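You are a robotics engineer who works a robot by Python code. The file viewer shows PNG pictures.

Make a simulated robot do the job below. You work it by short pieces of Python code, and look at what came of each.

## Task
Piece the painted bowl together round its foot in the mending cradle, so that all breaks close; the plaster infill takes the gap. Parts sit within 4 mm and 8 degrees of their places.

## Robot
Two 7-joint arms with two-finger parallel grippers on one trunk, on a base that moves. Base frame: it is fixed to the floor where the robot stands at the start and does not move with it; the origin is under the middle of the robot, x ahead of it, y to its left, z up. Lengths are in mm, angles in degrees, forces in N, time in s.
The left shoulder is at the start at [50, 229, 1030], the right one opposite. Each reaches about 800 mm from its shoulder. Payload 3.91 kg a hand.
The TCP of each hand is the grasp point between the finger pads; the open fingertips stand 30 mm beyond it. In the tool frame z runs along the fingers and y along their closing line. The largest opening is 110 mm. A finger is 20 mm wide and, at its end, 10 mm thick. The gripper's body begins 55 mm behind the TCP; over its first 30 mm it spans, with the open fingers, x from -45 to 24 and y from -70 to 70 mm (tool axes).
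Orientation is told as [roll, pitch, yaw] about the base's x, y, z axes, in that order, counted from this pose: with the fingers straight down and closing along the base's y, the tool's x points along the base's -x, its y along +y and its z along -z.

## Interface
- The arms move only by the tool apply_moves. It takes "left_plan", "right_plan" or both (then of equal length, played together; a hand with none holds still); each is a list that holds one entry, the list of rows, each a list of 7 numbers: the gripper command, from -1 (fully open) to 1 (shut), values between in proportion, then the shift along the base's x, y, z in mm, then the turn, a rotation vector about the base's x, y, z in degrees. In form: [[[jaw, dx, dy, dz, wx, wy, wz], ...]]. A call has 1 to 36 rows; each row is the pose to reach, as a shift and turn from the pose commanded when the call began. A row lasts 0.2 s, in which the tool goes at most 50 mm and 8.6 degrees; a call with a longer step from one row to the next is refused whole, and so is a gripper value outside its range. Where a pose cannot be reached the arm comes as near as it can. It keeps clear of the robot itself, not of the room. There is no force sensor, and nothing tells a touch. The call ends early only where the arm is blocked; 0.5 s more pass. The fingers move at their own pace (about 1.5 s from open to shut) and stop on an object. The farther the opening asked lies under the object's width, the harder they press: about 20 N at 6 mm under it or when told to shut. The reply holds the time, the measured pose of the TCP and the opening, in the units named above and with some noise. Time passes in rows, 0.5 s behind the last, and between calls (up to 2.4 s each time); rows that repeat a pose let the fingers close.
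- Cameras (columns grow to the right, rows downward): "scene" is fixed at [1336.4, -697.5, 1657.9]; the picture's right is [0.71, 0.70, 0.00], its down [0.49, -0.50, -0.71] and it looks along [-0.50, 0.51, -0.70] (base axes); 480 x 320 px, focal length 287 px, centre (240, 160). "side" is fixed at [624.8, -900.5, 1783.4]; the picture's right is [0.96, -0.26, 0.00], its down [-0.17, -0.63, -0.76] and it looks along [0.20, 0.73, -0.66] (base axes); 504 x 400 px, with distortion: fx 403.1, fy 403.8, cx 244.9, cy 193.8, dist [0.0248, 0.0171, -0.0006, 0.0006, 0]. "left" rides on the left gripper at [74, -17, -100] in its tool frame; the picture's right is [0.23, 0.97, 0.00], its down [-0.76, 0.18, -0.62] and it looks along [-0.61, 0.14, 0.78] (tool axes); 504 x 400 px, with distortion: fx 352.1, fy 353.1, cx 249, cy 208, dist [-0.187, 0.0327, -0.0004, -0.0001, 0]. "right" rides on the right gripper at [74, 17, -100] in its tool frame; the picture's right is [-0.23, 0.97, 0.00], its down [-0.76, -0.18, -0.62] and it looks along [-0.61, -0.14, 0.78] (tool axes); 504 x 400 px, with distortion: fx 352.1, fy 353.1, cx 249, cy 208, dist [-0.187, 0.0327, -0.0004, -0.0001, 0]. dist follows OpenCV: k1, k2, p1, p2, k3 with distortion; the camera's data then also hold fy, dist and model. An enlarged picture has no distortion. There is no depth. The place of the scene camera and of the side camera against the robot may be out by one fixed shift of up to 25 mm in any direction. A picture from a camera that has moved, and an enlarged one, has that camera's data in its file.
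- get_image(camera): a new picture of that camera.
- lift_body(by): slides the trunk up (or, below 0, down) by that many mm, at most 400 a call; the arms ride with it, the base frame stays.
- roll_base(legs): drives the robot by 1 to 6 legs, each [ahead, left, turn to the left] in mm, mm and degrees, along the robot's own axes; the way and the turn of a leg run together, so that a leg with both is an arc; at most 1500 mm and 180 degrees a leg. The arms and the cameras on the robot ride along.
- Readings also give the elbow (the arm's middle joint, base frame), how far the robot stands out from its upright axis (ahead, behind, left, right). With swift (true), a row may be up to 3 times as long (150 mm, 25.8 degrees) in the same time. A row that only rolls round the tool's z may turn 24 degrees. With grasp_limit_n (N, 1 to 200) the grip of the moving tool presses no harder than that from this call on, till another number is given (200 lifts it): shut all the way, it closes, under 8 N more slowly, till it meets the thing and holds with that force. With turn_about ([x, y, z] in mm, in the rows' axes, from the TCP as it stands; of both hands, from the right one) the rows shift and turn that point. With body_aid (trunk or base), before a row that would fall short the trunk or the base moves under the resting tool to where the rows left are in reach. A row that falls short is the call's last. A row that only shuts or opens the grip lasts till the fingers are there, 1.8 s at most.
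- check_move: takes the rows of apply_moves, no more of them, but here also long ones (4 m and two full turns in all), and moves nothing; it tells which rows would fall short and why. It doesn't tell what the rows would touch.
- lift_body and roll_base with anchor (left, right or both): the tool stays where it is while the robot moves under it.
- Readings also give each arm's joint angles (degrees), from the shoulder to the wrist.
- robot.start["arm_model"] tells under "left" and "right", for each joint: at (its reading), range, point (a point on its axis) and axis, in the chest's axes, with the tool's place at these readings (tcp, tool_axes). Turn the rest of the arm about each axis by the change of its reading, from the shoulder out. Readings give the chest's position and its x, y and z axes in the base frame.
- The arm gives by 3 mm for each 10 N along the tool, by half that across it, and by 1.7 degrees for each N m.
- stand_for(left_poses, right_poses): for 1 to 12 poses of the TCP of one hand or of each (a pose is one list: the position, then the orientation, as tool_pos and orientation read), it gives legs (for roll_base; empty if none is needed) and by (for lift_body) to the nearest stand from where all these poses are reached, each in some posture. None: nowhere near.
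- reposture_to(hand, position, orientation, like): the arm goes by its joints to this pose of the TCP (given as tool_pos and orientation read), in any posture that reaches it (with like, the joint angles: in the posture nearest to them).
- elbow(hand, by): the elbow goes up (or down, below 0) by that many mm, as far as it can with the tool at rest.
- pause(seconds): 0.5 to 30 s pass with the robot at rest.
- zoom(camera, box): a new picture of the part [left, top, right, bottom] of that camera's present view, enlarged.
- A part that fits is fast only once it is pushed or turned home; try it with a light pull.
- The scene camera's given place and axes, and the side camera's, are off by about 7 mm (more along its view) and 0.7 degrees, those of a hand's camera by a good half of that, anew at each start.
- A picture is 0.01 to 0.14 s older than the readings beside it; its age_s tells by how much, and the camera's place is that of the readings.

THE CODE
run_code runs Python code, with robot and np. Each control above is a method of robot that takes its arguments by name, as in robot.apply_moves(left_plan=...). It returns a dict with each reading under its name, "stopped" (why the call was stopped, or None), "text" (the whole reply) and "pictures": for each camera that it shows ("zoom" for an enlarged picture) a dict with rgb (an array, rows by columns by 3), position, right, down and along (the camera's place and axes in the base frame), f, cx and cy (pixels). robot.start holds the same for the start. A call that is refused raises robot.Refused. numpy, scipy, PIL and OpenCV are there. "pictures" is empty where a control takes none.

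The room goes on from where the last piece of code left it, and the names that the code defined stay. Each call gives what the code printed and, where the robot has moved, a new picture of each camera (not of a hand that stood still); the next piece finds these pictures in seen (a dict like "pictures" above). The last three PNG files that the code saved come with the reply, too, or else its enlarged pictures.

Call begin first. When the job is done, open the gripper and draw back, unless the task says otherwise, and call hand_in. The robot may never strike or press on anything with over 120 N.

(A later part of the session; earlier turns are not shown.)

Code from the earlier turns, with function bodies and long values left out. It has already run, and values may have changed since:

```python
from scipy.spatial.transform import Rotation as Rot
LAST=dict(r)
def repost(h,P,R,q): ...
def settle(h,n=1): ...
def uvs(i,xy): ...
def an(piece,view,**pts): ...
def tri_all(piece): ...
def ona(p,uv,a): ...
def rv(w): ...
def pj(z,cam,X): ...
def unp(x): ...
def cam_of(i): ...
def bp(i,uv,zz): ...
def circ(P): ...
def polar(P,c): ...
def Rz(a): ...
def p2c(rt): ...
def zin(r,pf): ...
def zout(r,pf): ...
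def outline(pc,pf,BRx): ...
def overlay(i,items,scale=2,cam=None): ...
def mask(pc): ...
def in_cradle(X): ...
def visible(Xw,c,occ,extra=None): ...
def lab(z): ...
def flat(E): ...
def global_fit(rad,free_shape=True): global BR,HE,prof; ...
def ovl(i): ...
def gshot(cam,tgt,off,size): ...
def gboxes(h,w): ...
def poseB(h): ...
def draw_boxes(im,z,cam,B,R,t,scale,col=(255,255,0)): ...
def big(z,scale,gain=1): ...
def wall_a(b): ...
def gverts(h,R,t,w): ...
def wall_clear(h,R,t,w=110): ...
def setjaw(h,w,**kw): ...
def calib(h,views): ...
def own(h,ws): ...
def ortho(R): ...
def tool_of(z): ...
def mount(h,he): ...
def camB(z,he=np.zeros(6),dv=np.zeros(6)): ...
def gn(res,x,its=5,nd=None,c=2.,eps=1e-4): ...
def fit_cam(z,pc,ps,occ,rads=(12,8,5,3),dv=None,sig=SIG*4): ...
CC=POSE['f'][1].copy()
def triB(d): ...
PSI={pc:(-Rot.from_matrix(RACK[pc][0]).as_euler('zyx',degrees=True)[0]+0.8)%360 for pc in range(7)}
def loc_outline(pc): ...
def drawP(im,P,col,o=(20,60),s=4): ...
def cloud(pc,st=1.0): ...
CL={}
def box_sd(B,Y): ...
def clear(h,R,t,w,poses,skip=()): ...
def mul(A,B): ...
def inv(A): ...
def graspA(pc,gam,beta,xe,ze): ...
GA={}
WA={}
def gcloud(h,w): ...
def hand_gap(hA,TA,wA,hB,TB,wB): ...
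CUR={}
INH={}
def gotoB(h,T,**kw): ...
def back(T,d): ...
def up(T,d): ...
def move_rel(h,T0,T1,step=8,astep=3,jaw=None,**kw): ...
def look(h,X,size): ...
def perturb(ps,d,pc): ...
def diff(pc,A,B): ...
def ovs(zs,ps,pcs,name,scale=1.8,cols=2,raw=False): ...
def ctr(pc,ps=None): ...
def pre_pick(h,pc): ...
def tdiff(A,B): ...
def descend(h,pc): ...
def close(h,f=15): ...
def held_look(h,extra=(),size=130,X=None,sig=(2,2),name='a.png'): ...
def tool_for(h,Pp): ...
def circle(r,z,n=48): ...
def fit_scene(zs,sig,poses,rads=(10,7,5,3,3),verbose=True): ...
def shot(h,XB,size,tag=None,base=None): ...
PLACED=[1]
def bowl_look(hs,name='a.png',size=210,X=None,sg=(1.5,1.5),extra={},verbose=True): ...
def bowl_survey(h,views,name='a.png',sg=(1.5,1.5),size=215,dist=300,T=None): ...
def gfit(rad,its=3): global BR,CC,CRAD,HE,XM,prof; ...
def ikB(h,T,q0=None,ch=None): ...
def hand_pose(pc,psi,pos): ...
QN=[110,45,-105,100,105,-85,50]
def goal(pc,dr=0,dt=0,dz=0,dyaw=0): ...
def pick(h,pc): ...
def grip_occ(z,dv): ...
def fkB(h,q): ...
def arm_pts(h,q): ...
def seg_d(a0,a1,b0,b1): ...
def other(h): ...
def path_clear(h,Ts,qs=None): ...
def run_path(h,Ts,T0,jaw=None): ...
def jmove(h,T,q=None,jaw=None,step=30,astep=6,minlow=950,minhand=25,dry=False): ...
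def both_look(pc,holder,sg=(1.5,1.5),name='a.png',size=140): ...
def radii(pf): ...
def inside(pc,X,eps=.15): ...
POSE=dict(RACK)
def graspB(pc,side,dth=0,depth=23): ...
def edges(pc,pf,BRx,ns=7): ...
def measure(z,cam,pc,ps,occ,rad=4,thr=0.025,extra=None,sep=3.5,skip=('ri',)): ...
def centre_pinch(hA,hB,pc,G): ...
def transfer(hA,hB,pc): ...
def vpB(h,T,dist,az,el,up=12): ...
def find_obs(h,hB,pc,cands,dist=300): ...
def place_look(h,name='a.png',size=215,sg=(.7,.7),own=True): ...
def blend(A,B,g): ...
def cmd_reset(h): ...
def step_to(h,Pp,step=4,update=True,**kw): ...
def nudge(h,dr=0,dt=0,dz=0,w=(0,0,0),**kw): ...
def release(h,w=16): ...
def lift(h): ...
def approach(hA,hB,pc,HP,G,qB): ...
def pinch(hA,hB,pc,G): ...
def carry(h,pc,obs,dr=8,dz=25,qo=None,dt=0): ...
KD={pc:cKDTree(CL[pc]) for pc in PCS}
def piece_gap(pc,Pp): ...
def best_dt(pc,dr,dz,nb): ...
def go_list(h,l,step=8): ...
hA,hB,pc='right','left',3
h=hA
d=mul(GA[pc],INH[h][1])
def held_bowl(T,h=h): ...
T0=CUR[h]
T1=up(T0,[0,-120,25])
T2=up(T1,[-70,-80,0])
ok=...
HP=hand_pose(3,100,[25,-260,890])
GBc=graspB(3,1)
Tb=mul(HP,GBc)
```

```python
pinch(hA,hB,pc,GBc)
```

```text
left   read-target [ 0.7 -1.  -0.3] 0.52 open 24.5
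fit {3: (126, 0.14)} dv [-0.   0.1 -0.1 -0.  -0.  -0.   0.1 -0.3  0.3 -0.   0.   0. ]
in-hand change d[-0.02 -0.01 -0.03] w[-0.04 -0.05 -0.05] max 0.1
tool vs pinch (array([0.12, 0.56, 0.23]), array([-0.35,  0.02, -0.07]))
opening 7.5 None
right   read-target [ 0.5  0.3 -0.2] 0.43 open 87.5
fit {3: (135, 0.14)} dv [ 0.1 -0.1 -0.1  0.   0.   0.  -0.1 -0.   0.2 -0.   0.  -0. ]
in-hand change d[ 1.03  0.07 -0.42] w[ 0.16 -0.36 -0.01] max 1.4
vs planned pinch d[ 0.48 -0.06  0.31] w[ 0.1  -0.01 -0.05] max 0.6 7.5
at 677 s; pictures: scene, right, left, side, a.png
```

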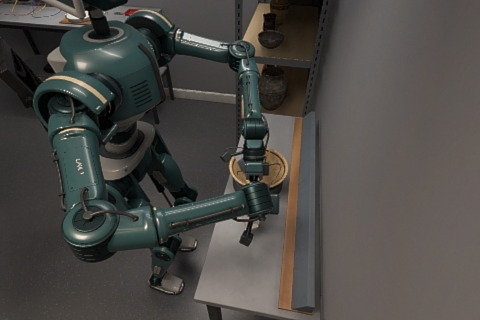

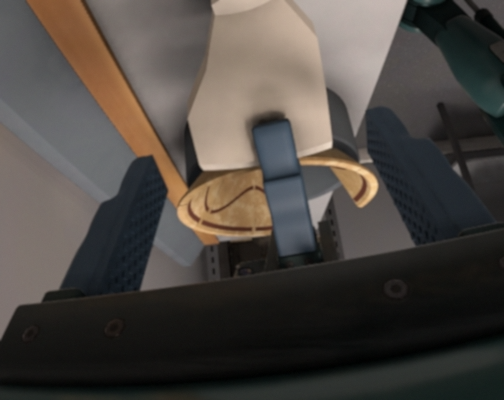

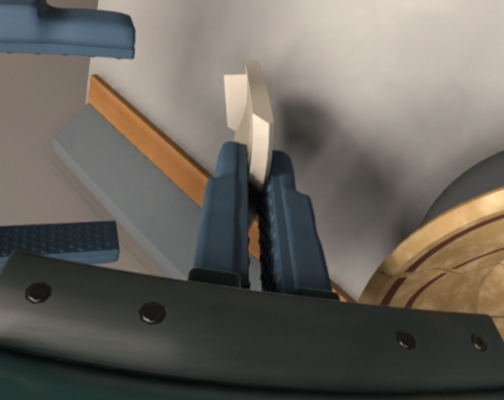

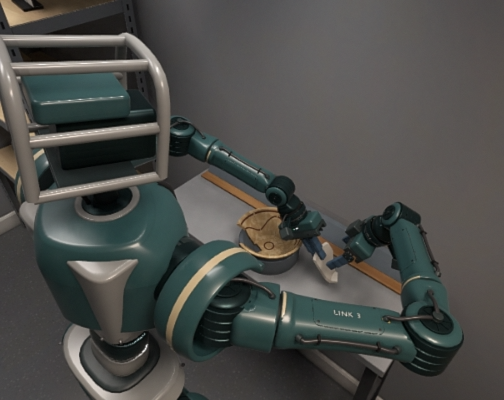

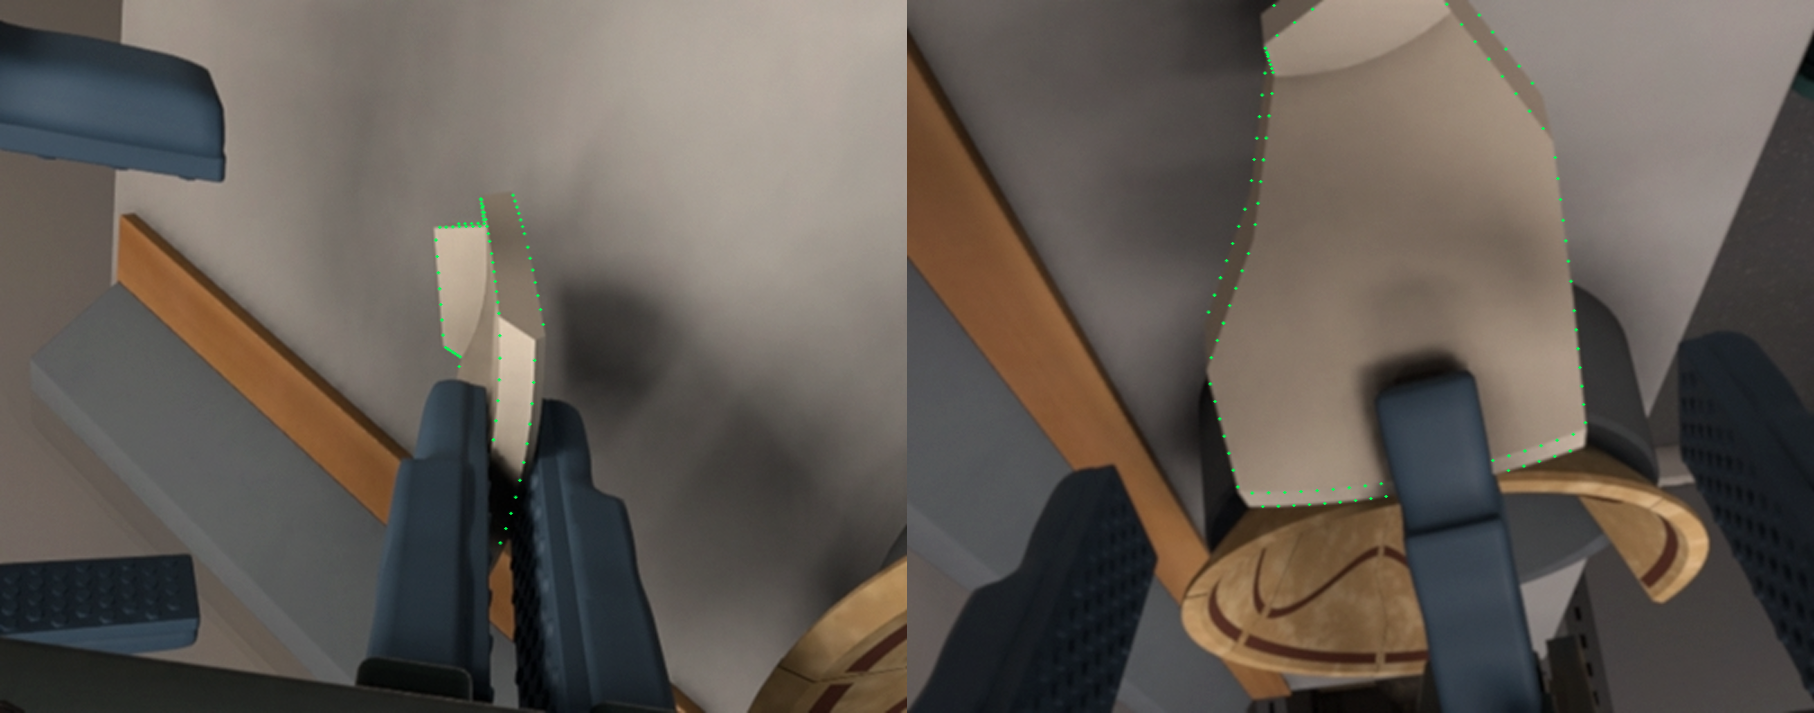

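```python
h='left'
for dr,dz in [(50,70),(40,60),(35,50),(30,45),(25,37),(20,30),(16,24),(12,19),(9,14.5),(6,10.5),(4,7.5),(2,4.5),(1,2.5),(0,.3)]:
    m,dt,g=best_dt(3,dr,dz,(5,0));Tt=tool_for(h,goal(3,dr=dr,dz=dz,dt=dt));k=ikB(h,Tt,QN)
    print(dr,dz,'dt',dt,g,k[0],round(k[1],1),k[2])
for dr,dz in [(20,80),(20,90),(25,80),(10,85),(10,98)]:
    Tt=tool_for(h,goal(3,dr=dr,dz=dz));print(dr,dz,ikB(h,Tt,QN))
tgt=CC+Rz(PSI[3])@[15,0,30]
for obs in [(110,58),(125,58),(141,55),(141,48),(125,48),(100,50)]:
    To=vpB('right',tgt,310,*obs);print(obs,To[1].round(),ikB('right',To,QN),[hand_gap('right',To,110,'left',tool_for(h,goal(3,dr=dr,dz=dz)),10) for dr,dz in [(0,0),(25,37),(25,80)]],wall_clear('right',*To,110))
```

```text
50 70 dt -3.0 {0: 10.1, 'c': 29.1} [ 45.  47. -67. 143.  35. -79. 137.] 0.0 1
40 60 dt -3.0 {0: 5.4, 'c': 19.1} [ 45.  46. -69. 141.  33. -78. 137.] 0.1 3
35 50 dt -3.0 {0: 1.8, 5: 11.3, 'c': 9.1} [ 36.  43. -62. 139.  31. -80. 131.] 0.0 5
30 45 dt -3.0 {0: 2.1, 5: 7.4, 'c': 5.9} [ 38.  43. -64. 137.  30. -78. 131.] 0.0 7
25 37 dt -3.0 {0: 2.2, 5: 2.5, 'c': 4.4} [ 34.  41. -60. 136.  29. -79. 128.] 0.0 8
20 30 dt -1.0 {0: 0.4, 5: 0.8, 'c': 4.1} [ 41.  42. -69. 134.  29. -75. 134.] 0.0 10
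16 24 dt -1.0 {0: 0.8, 5: 0.6, 'c': 3.4} [ 31.  38. -59. 133.  27. -78. 125.] 0.0 11
12 19 dt -0.5 {0: 0.6, 5: 0.9, 'c': 3.6} [ 31.  38. -60. 132.  26. -77. 126.] 0.0 12
9 14.5 dt -0.5 {0: 0.8, 5: 0.7, 'f': 10.5, 'c': 3.0} [ 30.  37. -59. 131.  25. -77. 125.] 0.0 13
6 10.5 dt -0.5 {0: 1.0, 5: 0.6, 'f': 6.0, 'c': 2.9} [ 31.  37. -61. 130.  25. -76. 126.] 0.0 14
4 7.5 dt 0.0 {0: 0.7, 5: 0.8, 'f': 3.7, 'c': 2.6} [ 30.  36. -60. 129.  25. -76. 125.] 0.0 15
2 4.5 dt 0.0 {0: 0.6, 5: 0.7, 'f': 1.8, 'c': 2.2} [ 34.  38. -65. 129.  25. -74. 128.] 0.0 15
1 2.5 dt 0.0 {0: 0.7, 5: 0.6, 'f': 1.0, 'c': 1.5} [ 34.  38. -65. 128.  25. -74. 128.] 0.0 16
0 0.3 dt 0.0 {0: 0.6, 5: 0.6, 'f': -3.8, 'c': 0.3} [ 33.  37. -65. 128.  25. -73. 128.] 0.0 16
20 80 (array([ 43.,  40., -61., 138.,  36., -84., 133.]), np.float64(0.0), 6, array([-223.,  417., 1073.]))
20 90 (array([ 46.,  40., -62., 139.,  38., -85., 134.]), np.float64(0.0), 5, array([-216.,  417., 1081.]))
25 80 (array([ 46.,  42., -65., 139.,  37., -83., 135.]), np.float64(0.0), 5, array([-220.,  426., 1086.]))
10 85 (array([ 49.,  40., -66., 137.,  38., -83., 135.]), np.float64(0.0), 7, array([-206.,  417., 1092.]))
10 98 (array([ 54.,  40., -67., 137.,  41., -83., 138.]), np.float64(0.0), 7, array([-197.,  418., 1107.]))
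(110, 58) [  24.  -74. 1066.] (array([  98.,   24., -101.,   85.,  106.,  -84.,  -54.]), np.float64(0.0), 31, array([-119., -333., 1287.])) [(112.3, 4), (135.2, 4), (120.2, 4)] (np.float64(130.3318894971513), np.float64(1029.3706391218318))
(125, 58) [  42.  -63. 1066.] (array([  99.,   19., -102.,   78.,  108.,  -86.,  -72.]), np.float64(0.0), 29, array([-111., -307., 1290.])) [(125.5, 4), (147.3, 4), (129.6, 4)] (np.float64(109.45875813581716), np.float64(1029.3706391218318))
(141, 55) [  65.  -53. 1062.] (array([  97.,   13., -103.,   66.,  110.,  -88.,  -94.]), np.float64(0.0), 27, array([-103., -277., 1283.])) [(138.2, 4), (159.3, 4), (145.6, 4)] (np.float64(68.37368195187184), np.float64(1024.857185133529))
(141, 48) [  80.  -65. 1050.] (array([  94.,   12., -102.,   56.,  114.,  -91., -103.]), np.float64(0.0), 24, array([-101., -271., 1265.])) [(153.9, 4), (181.3, 1), (172.9, 4)] (np.float64(42.87190766203139), np.float64(1012.9748384693147))
(125, 48) [  58.  -87. 1050.] (array([ 93.,  22., -99.,  70., 112., -86., -83.]), np.float64(0.0), 29, array([-114., -324., 1261.])) [(149.2, 4), (176.9, 4), (168.5, 4)] (np.float64(71.12315202525429), np.float64(1012.9748384693147))
(100, 50) [  15. -101. 1053.] (array([ 92.,  34., -95.,  91., 105., -80., -48.]), np.float64(0.0), 35, array([-140., -381., 1256.])) [(121.5, 4), (145.4, 4), (141.3, 4)] (np.float64(137.94734324773611), np.float64(1016.5560847506258))
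at 677 s; pictures: none, as the robot has not moved
```

```python
o='right';h='left'
move_rel(o,CUR[o],back(CUR[o],50),step=20,jaw=-1)
Pp=mul(CUR[h],INH[h][1]);move_rel(h,CUR[h],up(CUR[h],968-Pp[1][2]),step=15)
jmove(h,tool_for(h,goal(pc,dr=12,dt=-3,dz=98)),minlow=948,step=20,astep=5)
tgt=CC+Rz(PSI[pc])@[20,0,35];T=vpB(o,tgt,310,130,55);jmove(o,up(T,40),None,minlow=905);jmove(o,T,minlow=960);settle(o)
move_rel(h,poseB(h),tool_for(h,goal(pc,dr=28,dt=-4,dz=64)),step=10);settle(h)
zs=place_look(h);cmd_reset(h);print(piece_gap(3,POSE[3]),LAST['left_joint angles'])
```

```text
right   read-target [ 1.8  1.6 -0.2] 0.04 open 109.6
left   read-target [-0.7 -0.4  0.4] 0.15 open 7.5
left q [ 58.  42. -71. 137.  42. -80. 140.] rows 14 {'wall': 193, 'hand': 69, 'low': 959, 'arm': 156}
left at [ -79.9   63.9 1041.8] err [1.4 0.9 0.2] [93.1, 43.0, -107.7, 137.2, 44.1, -60.3, 160.5]
right q [ 103.   17. -103.   72.  114.  -89.  -81.] rows 8 {'wall': 93, 'hand': 136, 'low': 1027, 'arm': 196}
right at [  45.   -63.4 1107. ] err [-4.2 -0.8  0.2] [94.7, 18.8, -90.0, 73.8, 104.2, -96.0, -77.9]
right q [  97.   17. -102.   73.  110.  -87.  -80.] rows 4 {'wall': 94, 'hand': 124, 'low': 1030, 'arm': 187}
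right at [  51.   -63.2 1065.9] err [ 1.8 -0.7 -0.9] [90.8, 18.5, -91.1, 73.1, 100.9, -92.5, -79.2]
left   read-target [-1.1 -0.1 -2.5] 0.13 open 7.5
fit {'c': (29, 0.11), 'f': (174, 0.21), 3: (143, 0.12), 1: (291, 0.29), 0: (184, 0.22), 5: (194, 0.22), 4: (282, 0.23), 6: (197, 0.23), 2: (198, 0.19)} dv [ 0.   0.5 -0.5 -0.   0.1 -0.   0.2 -0.6 -0.5  0.  -0.  -0. ]
   in-hand change d[0.07 0.06 0.09] w[ 0.05 -0.03  0.09] max 0.2
   f d[-0.19  0.34  0.07] w[-0.03  0.02  2.56] max 1.9
   3 d[29.52 -2.98 62.04] w[0.19 0.02 0.06] max 68.9
   1 d[-0.3  -0.24 -0.25] w[-0.1   0.38  0.19] max 0.7
   0 d[-0.19  0.61 -0.19] w[-0.07  0.7   0.72] max 1.2
   5 d[-0.14 -0.46 -0.15] w[ 0.47 -0.14  0.1 ] max 0.8
   4 d[ 0.19 -0.04 -0.37] w[ 0.18 -0.53 -0.1 ] max 0.9
   6 d[-0.25  0.28 -0.13] w[0.94 0.46 0.17] max 1.1
   2 d[-0.49 -0.6  -0.25] w[-0.32  0.88 -0.33] max 1.4
{0: 11.1, 'c': 23.6} [82.1, 46.1, -104.5, 138.7, 36.2, -63.0, 158.0]
at 688 s; pictures: scene, right, left, side, a.png
```

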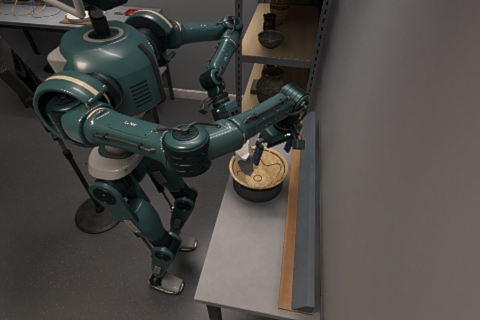

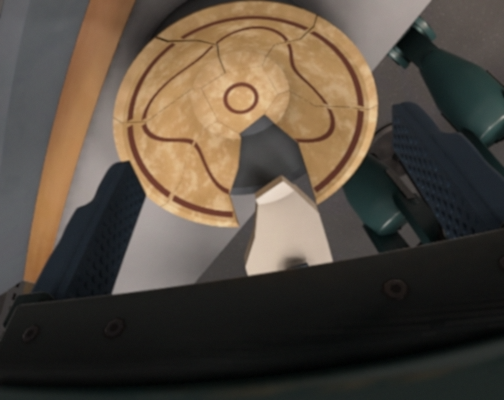

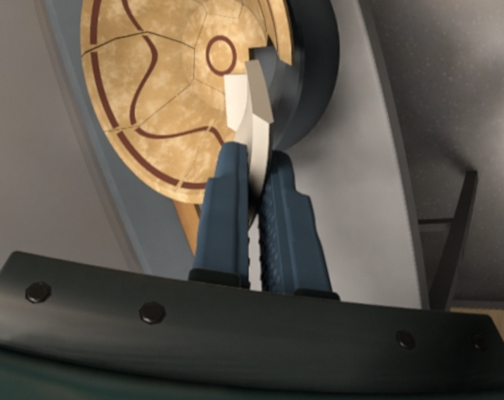

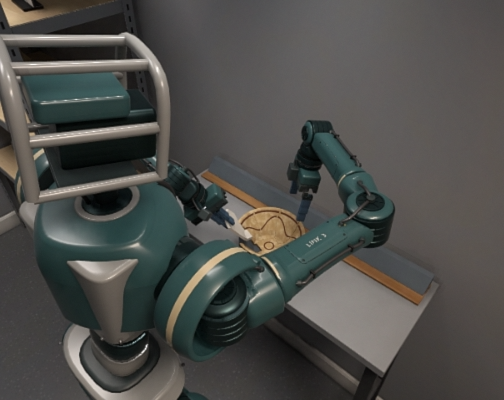

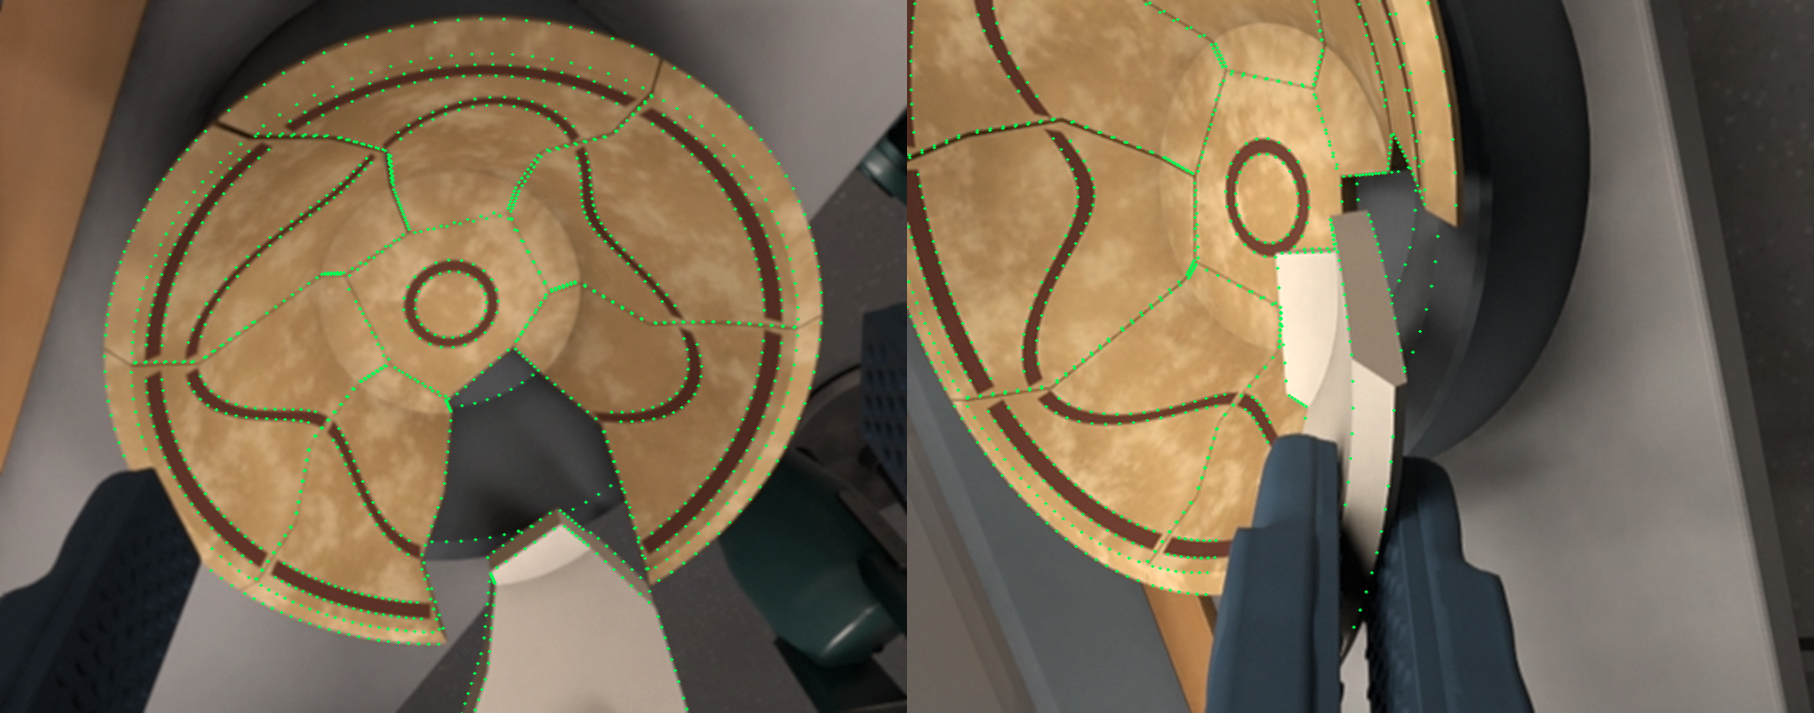

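```python
am=robot.start['arm_model']['left'];print([j['range'] for j in am['joints']] if 'joints' in am else am.keys())
def best_dt2(dr,dz,nb=(5,0)):
    b=None
    for dt in np.arange(-6,3.1,.25):
        g=piece_gap(3,goal(3,dr=dr,dz=dz,dt=dt));m=min(g.get(k,12) for k in nb)
        if b is None or m>b[0]: b=(m,dt,g)
    return b
for dr,dz in [(28,48),(28,42),(26,39),(24,36.5),(23,35),(22,33.5),(21,32),(20,31),(18,28)]: print(dr,dz,best_dt2(dr,dz))
zs=go_list(h,[(28,50,-4),(26.5,41,-3.5)]);print(LAST['left_joint angles'])
```

```text
dict_keys(['at', 'range', 'point', 'axis', 'slides', 'tcp', 'tool_axes'])
28 48 (6.0, np.float64(-6.0), {0: 6.0, 5: 6.2, 'c': 10.9})
28 42 (3.8, np.float64(-4.75), {0: 4.1, 5: 3.8, 'c': 5.2})
26 39 (2.9, np.float64(-3.5), {0: 2.9, 5: 3.0, 'c': 5.0})
24 36.5 (2.1, np.float64(-2.75), {0: 2.3, 5: 2.1, 'c': 5.2})
23 35 (1.6, np.float64(-2.25), {0: 1.8, 5: 1.6, 'c': 5.1})
22 33.5 (1.2, np.float64(-1.75), {0: 1.3, 5: 1.2, 'c': 5.0})
21 32 (0.7, np.float64(-1.25), {0: 0.9, 5: 0.7, 'c': 4.8})
20 31 (0.7, np.float64(-1.0), {0: 0.7, 5: 0.7, 'c': 5.1})
18 28 (0.6, np.float64(-1.0), {0: 0.8, 5: 0.6, 'c': 4.8})
left   read-target [-0.3 -0.6  0.3] 0.3 open 7.5
fit {'c': (21, 0.15), 'f': (175, 0.23), 3: (143, 0.1), 1: (309, 0.28), 0: (179, 0.21), 5: (213, 0.2), 4: (264, 0.25), 6: (189, 0.24), 2: (206, 0.17)} dv [-0.2  0.7 -0.7 -0.   0.1  0.   0.3  0.   0.1  0.1 -0.  -0. ]
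   in-hand change d[-0.07  0.07 -0.09] w[-0.    0.04  0.19] max 0.2
   f d[-0.24  0.32  0.07] w[-0.03  0.02  2.47] max 1.9
   3 d[27.58 -4.   51.01] w[-0.07  0.35  0.3 ] max 58.3
   1 d[-0.44 -0.27 -0.29] w[-0.1   0.32  0.14] max 0.8
   0 d[-0.22  0.73 -0.24] w[0.02 0.68 0.89] max 1.4
   5 d[-0.4  -0.41 -0.24] w[0.08 0.7  0.07] max 1.0
   4 d[ 0.05  0.11 -0.37] w[ 0.21 -0.66  0.11] max 1.0
   6 d[-0.31  0.27 -0.09] w[0.92 0.44 0.07] max 1.1
   2 d[-0.53 -0.6  -0.23] w[-0.31  0.79 -0.27] max 1.4
gaps {0: 6.5, 5: 10.0, 'c': 15.2}
left   read-target [ 1.3 -0.3  0.1] 0.52 open 7.5
fit {'c': (16, 0.12), 'f': (174, 0.2), 3: (144, 0.11), 1: (317, 0.25), 0: (176, 0.24), 5: (230, 0.21), 4: (260, 0.23), 6: (189, 0.22), 2: (207, 0.18)} dv [-0.2  0.6 -0.7 -0.   0.1  0.   0.  -0.2 -0.4  0.1 -0.  -0. ]
   in-hand change d[-0.07  0.08 -0.07] w[0.04 0.07 0.13] max 0.2
   f d[-0.23  0.36  0.07] w[-0.03  0.02  2.67] max 2.0
   3 d[25.88 -3.98 41.03] w[-0.04  0.38  0.39] max 48.9
   1 d[-0.45 -0.24 -0.3 ] w[-0.06  0.34  0.12] max 0.8
   0 d[-0.19  0.77 -0.2 ] w[0.03 0.65 0.98] max 1.5
   5 d[-0.34 -0.41 -0.26] w[-0.16  1.   -0.08] max 1.2
   4 d[ 0.11  0.22 -0.37] w[ 0.32 -0.74  0.26] max 1.2
   6 d[-0.26  0.32 -0.08] w[0.93 0.35 0.17] max 1.1
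   2 d[-0.59 -0.59 -0.28] w[-0.29  0.83 -0.25] max 1.4
gaps {0: 3.8, 5: 4.5, 'c': 7.4}
[76.6, 45.6, -104.1, 136.3, 31.2, -62.4, 157.1]
at 691 s; pictures: scene, left, side, a.png
```

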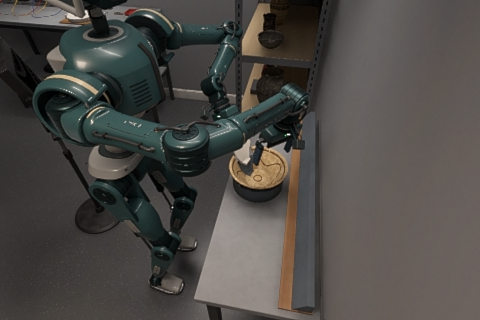

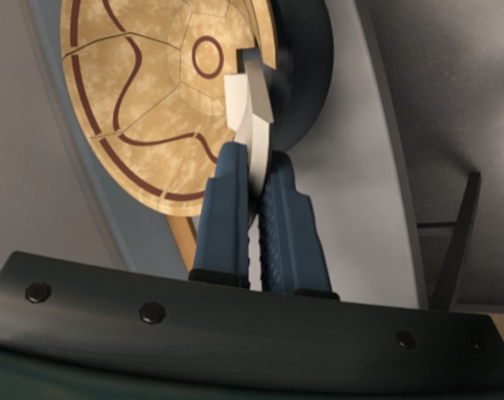

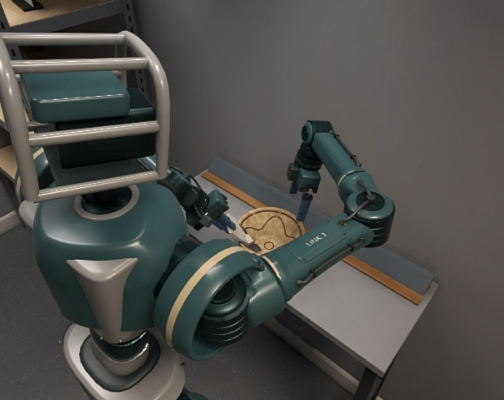

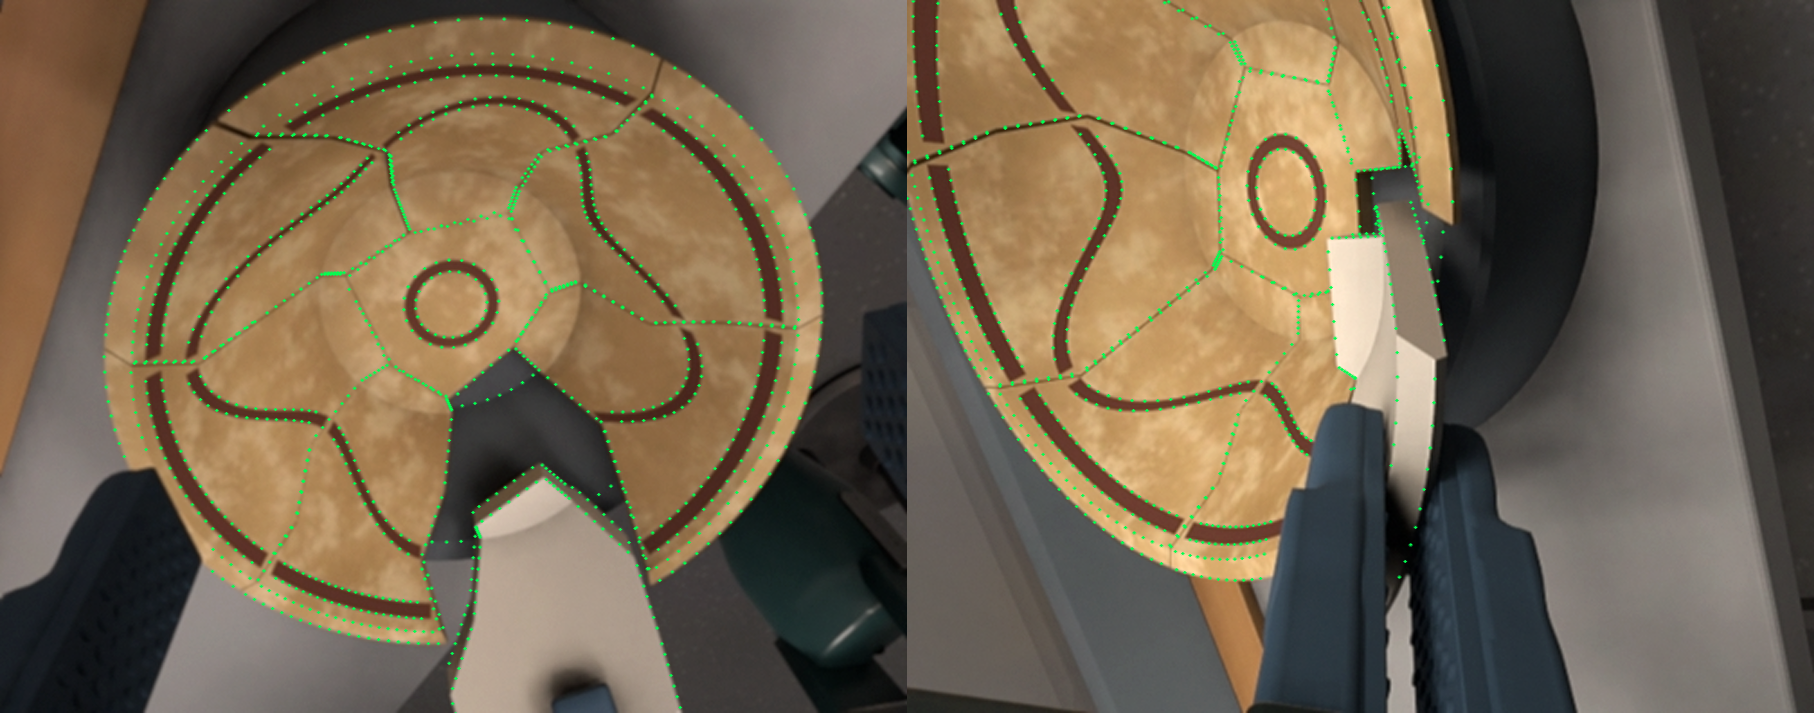

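```python
print(am['range'])
zs=go_list(h,[(23,35,-2.0)]);print(LAST['left_joint angles'])
zz=look('right',CC+Rz(PSI[3])@[75,0,55],130);ovs([zz],POSE,[3,0,5],'b.png',1.5)
```

```text
[[-66.0, 170.0], [-23.0, 147.0], [-147.0, 147.0], [2.0, 144.0], [-164.0, 164.0], [-115.0, 115.0], [-172.0, 172.0]]
left   read-target [ 1.2 -1.1  0.8] 0.43 open 7.5
fit {'c': (13, 0.12), 'f': (177, 0.32), 3: (144, 0.15), 1: (312, 0.29), 0: (178, 0.22), 5: (229, 0.19), 4: (254, 0.2), 6: (196, 0.23), 2: (220, 0.21)} dv [-0.1  0.3 -0.5  0.   0.1 -0.  -0.4 -0.1 -0.4  0.  -0.  -0. ]
   in-hand change d[-0.09  0.04 -0.2 ] w[0.06 0.07 0.2 ] max 0.3
   f d[-0.22  0.46  0.07] w[-0.03  0.02  1.76] max 1.6
   3 d[22.67 -1.68 35.18] w[ 0.12 -0.27  0.07] max 41.9
   1 d[-0.4   0.14 -0.19] w[-0.52  0.53  0.35] max 1.0
   0 d[-0.1   0.81 -0.15] w[0.03 0.63 0.97] max 1.6
   5 d[-0.22 -0.45 -0.31] w[-0.18  1.18 -0.15] max 1.2
   4 d[ 0.15  0.19 -0.3 ] w[ 0.36 -0.68  0.24] max 1.1
   6 d[-0.11  0.36 -0.03] w[0.92 0.35 0.17] max 1.1
   2 d[-0.46 -0.59 -0.22] w[-0.34  0.9  -0.22] max 1.4
gaps {0: 1.6, 5: 3.1, 'c': 5.5}
[76.3, 44.5, -104.2, 134.9, 31.9, -62.0, 156.4]
at 692 s; pictures: scene, left, side, a.png, b.png
```

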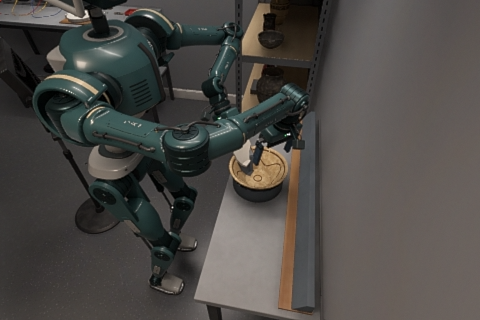

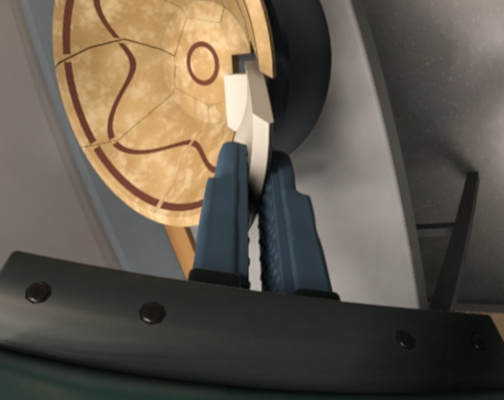

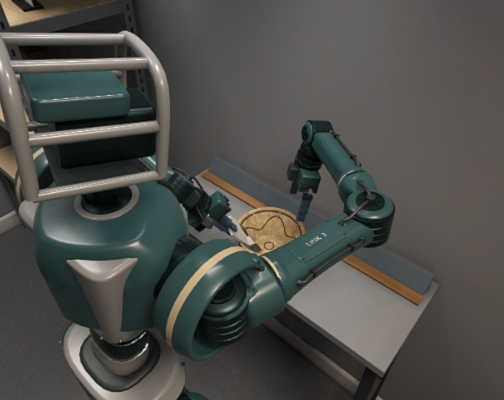

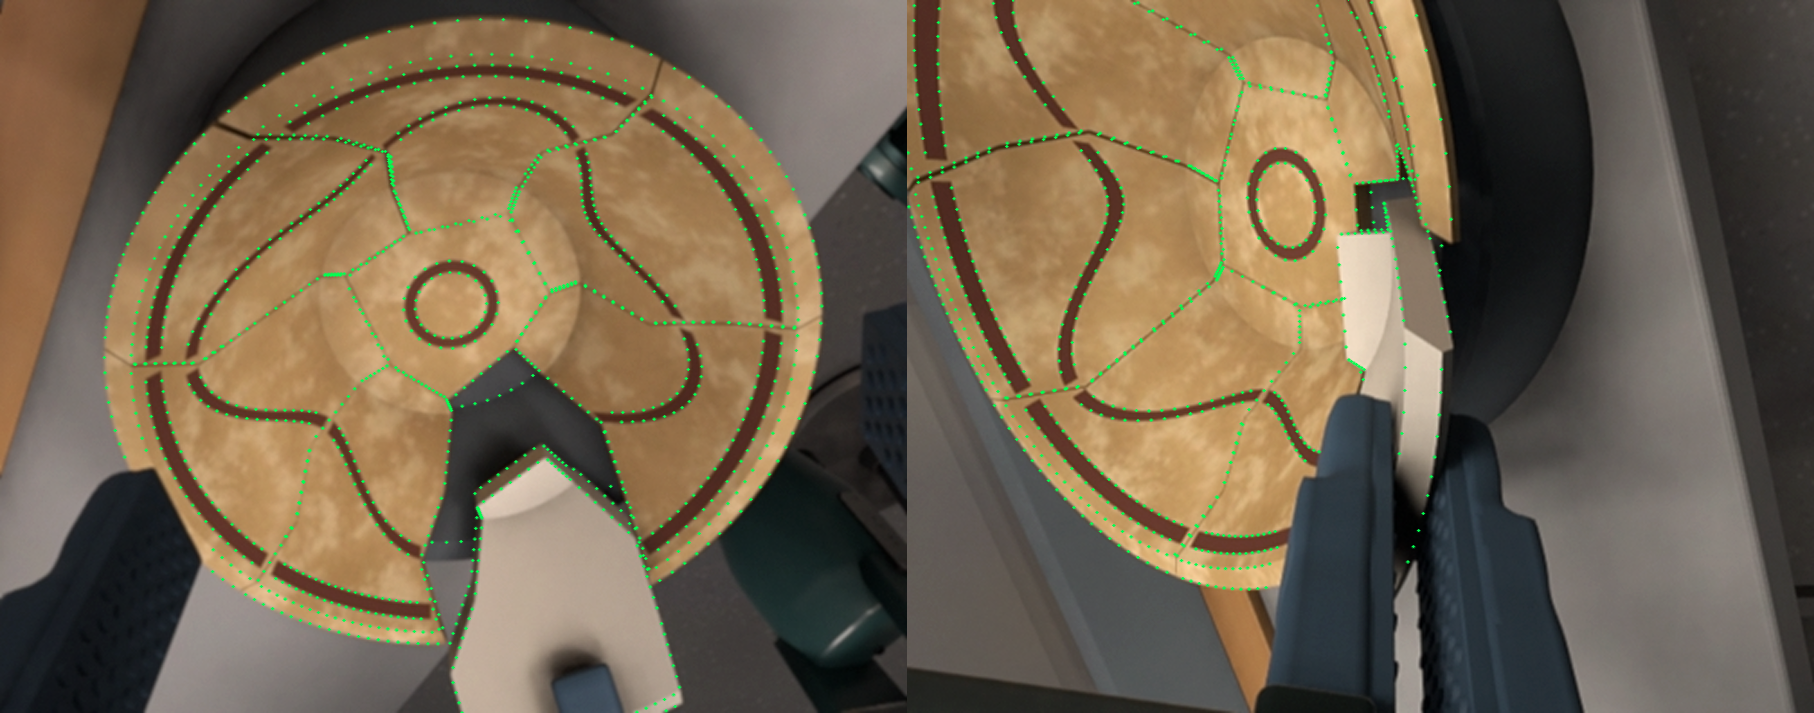

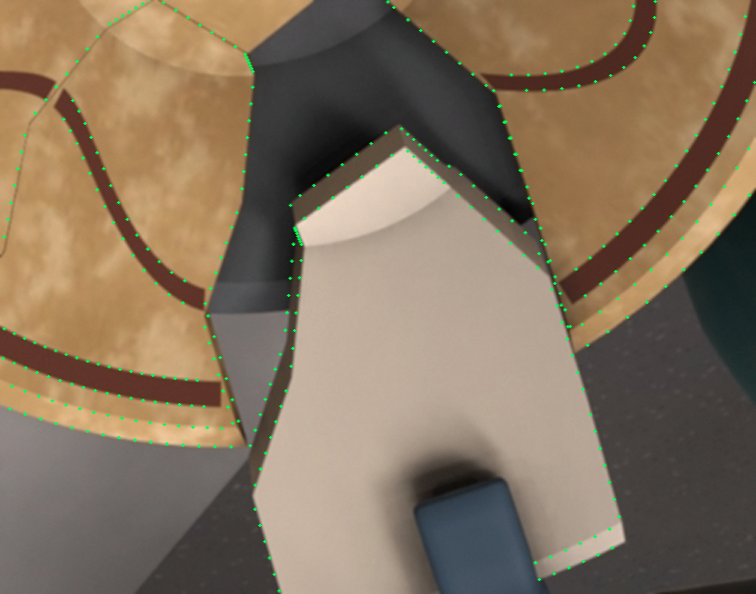

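```python
b=best_dt2(19.5,30);print(b)
zs=go_list(h,[(19.5,30,b[1])])
b=best_dt2(15,24);print(b)
zz=look('right',CC+Rz(PSI[3])@[75,0,55],130);ovs([zz],POSE,[3,0,5],'b.png',1.5)
```

```text
(1.1, np.float64(-1.0), {0: 1.1, 5: 1.1, 'c': 4.8})
left   read-target [-0.9  0.4  1.4] 0.31 open 7.5
fit {'c': (12, 0.12), 'f': (179, 0.3), 3: (145, 0.11), 1: (307, 0.2), 0: (183, 0.27), 5: (237, 0.2), 4: (268, 0.19), 6: (195, 0.22), 2: (219, 0.24)} dv [ 0.1  0.1  0.   0.   0.1 -0.  -0.4  0.3 -0.3 -0.   0.   0. ]
   in-hand change d[-0.55 -0.54 -0.8 ] w[-0.06  0.06 -0.1 ] max 1.1
   f d[-0.25  0.27  0.07] w[-0.02  0.02  1.75] max 1.4
   3 d[20.43 -1.4  30.4 ] w[ 0.13 -0.22  0.01] max 36.7
   1 d[-0.03  0.4  -0.04] w[-0.17  0.16  0.36] max 0.7
   0 d[ 0.11  0.93 -0.19] w[0.05 0.71 1.04] max 1.9
   5 d[-0.03 -0.2  -0.33] w[-0.6   1.32 -0.03] max 1.5
   4 d[ 0.28 -0.03 -0.19] w[ 0.18 -0.6  -0.  ] max 0.9
   6 d[-0.02  0.25 -0.13] w[0.94 0.62 0.08] max 1.1
   2 d[-0.17 -0.66  0.05] w[-0.36  0.88 -0.29] max 1.4
gaps {0: 1.7, 5: 0.5, 'c': 3.7}
(1.1, np.float64(-0.5), {0: 1.2, 5: 1.1, 'c': 4.7})
at 693 s; pictures: scene, left, side, a.png, b.png
```

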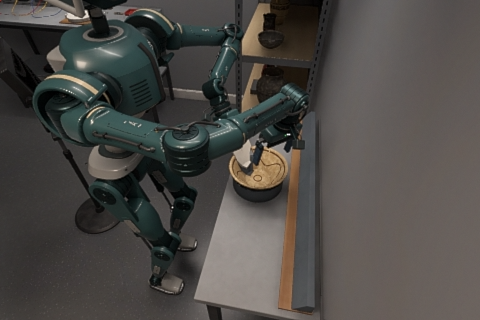

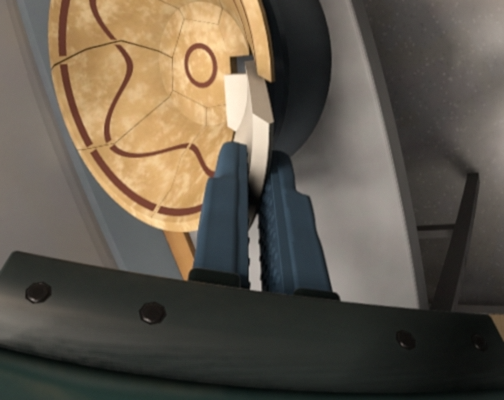

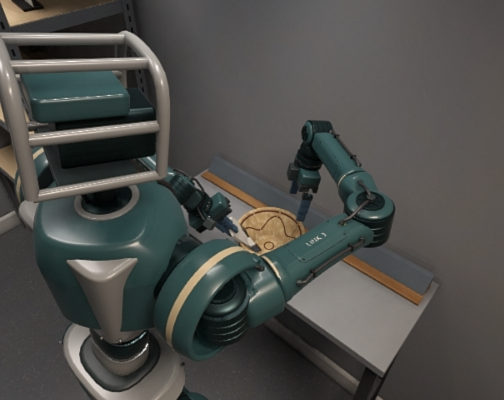

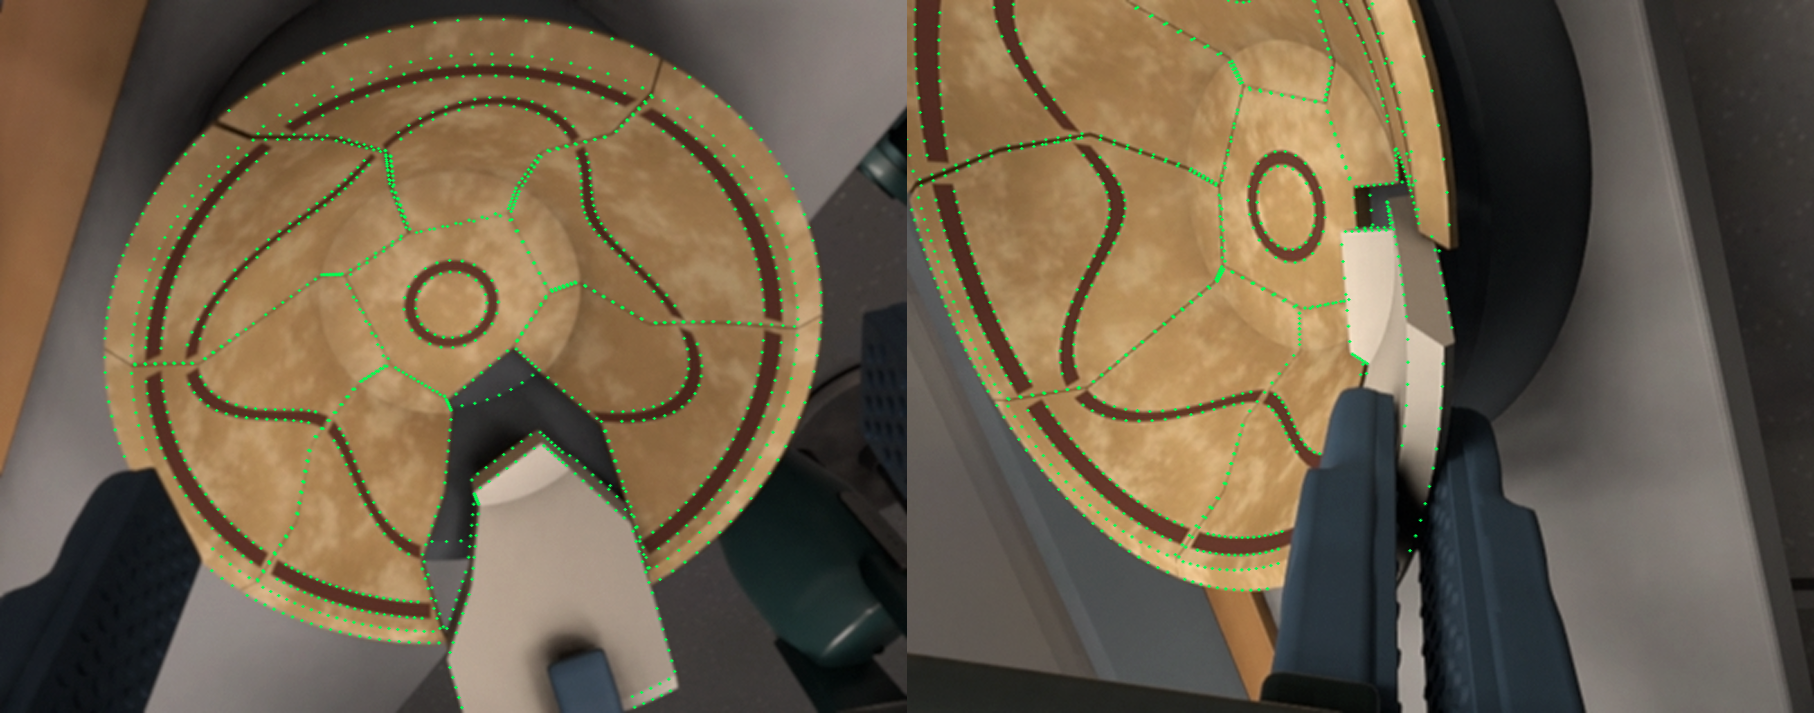

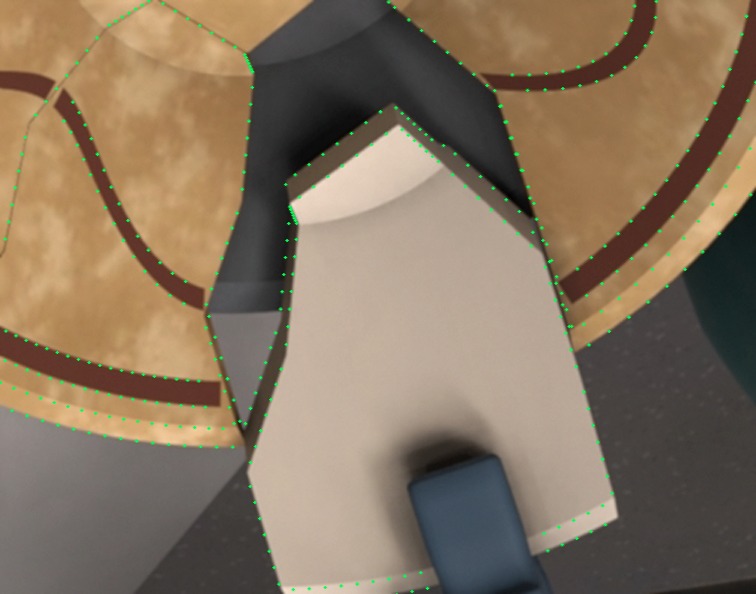

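```python
zs=place_look(h,name=None);print(piece_gap(3,POSE[3]))
b=best_dt2(15,24);print(b)
zs=go_list(h,[(15,24,b[1])])
zz=look('right',CC+Rz(PSI[3])@[75,0,55],130);ovs([zz],POSE,[3,0,5],'b.png',1.5)
```

```text
fit {'c': (12, 0.17), 'f': (179, 0.26), 3: (145, 0.12), 1: (305, 0.19), 0: (183, 0.28), 5: (235, 0.19), 4: (272, 0.19), 6: (195, 0.23), 2: (218, 0.24)} dv [ 0.1  0.   0.1  0.   0.1 -0.  -0.5  0.3 -0.3 -0.  -0.   0. ]
   in-hand change d[-0.03 -0.02 -0.04] w[-0.  0. -0.] max 0.1
   f d[-0.22  0.22  0.07] w[-0.02  0.02  2.07] max 1.5
   3 d[20.44 -1.41 30.39] w[ 0.13 -0.2   0.01] max 36.7
   1 d[ 0.03  0.42 -0.01] w[-0.1   0.12  0.33] max 0.7
   0 d[ 0.11  0.94 -0.19] w[0.05 0.73 1.07] max 1.9
   5 d[ 0.   -0.15 -0.28] w[-0.81  1.25 -0.15] max 1.6
   4 d[ 0.29 -0.07 -0.16] w[ 0.16 -0.6   0.  ] max 0.9
   6 d[-0.02  0.28 -0.16] w[0.95 0.65 0.08] max 1.1
   2 d[-0.13 -0.64  0.09] w[-0.36  0.88 -0.29] max 1.3
{0: 1.8, 5: 0.6, 'c': 3.7}
(1.1, np.float64(-0.5), {0: 1.3, 5: 1.1, 'c': 4.7})
left   read-target [-0.4  0.3  0.8] 0.24 open 7.5
fit {'c': (10, 0.1), 'f': (177, 0.27), 3: (147, 0.14), 1: (304, 0.23), 0: (183, 0.34), 5: (227, 0.19), 4: (263, 0.2), 6: (197, 0.26), 2: (225, 0.24)} dv [ 0.1  0.1  0.1 -0.   0.  -0.1 -0.3 -0.1 -0.9  0.   0.   0.1]
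   in-hand change d[0.28 0.27 0.56] w[-0.04 -0.05 -0.14] max 0.7
   f d[-0.09  0.33  0.07] w[-0.02  0.02  1.84] max 1.5
   3 d[15.68 -0.08 24.4 ] w[ 0.03 -0.27 -0.16] max 29.1
   1 d[ 0.01  0.78 -0.08] w[0.25 0.27 0.54] max 1.0
   0 d[ 0.23  0.82 -0.65] w[0.32 1.58 1.34] max 2.8
   5 d[ 0.03 -0.15 -0.2 ] w[-1.19  0.76 -0.57] max 1.6
   4 d[ 0.35 -0.1  -0.24] w[ 0.21 -0.52 -0.05] max 0.9
   6 d[-0.02  0.36 -0.11] w[1.03 0.61 0.19] max 1.2
   2 d[-0.2  -0.62 -0.11] w[-0.35  0.92 -0.27] max 1.3
gaps {0: 1.0, 5: 1.5, 'c': 3.9}
at 695 s; pictures: scene, left, side, a.png, b.png
```

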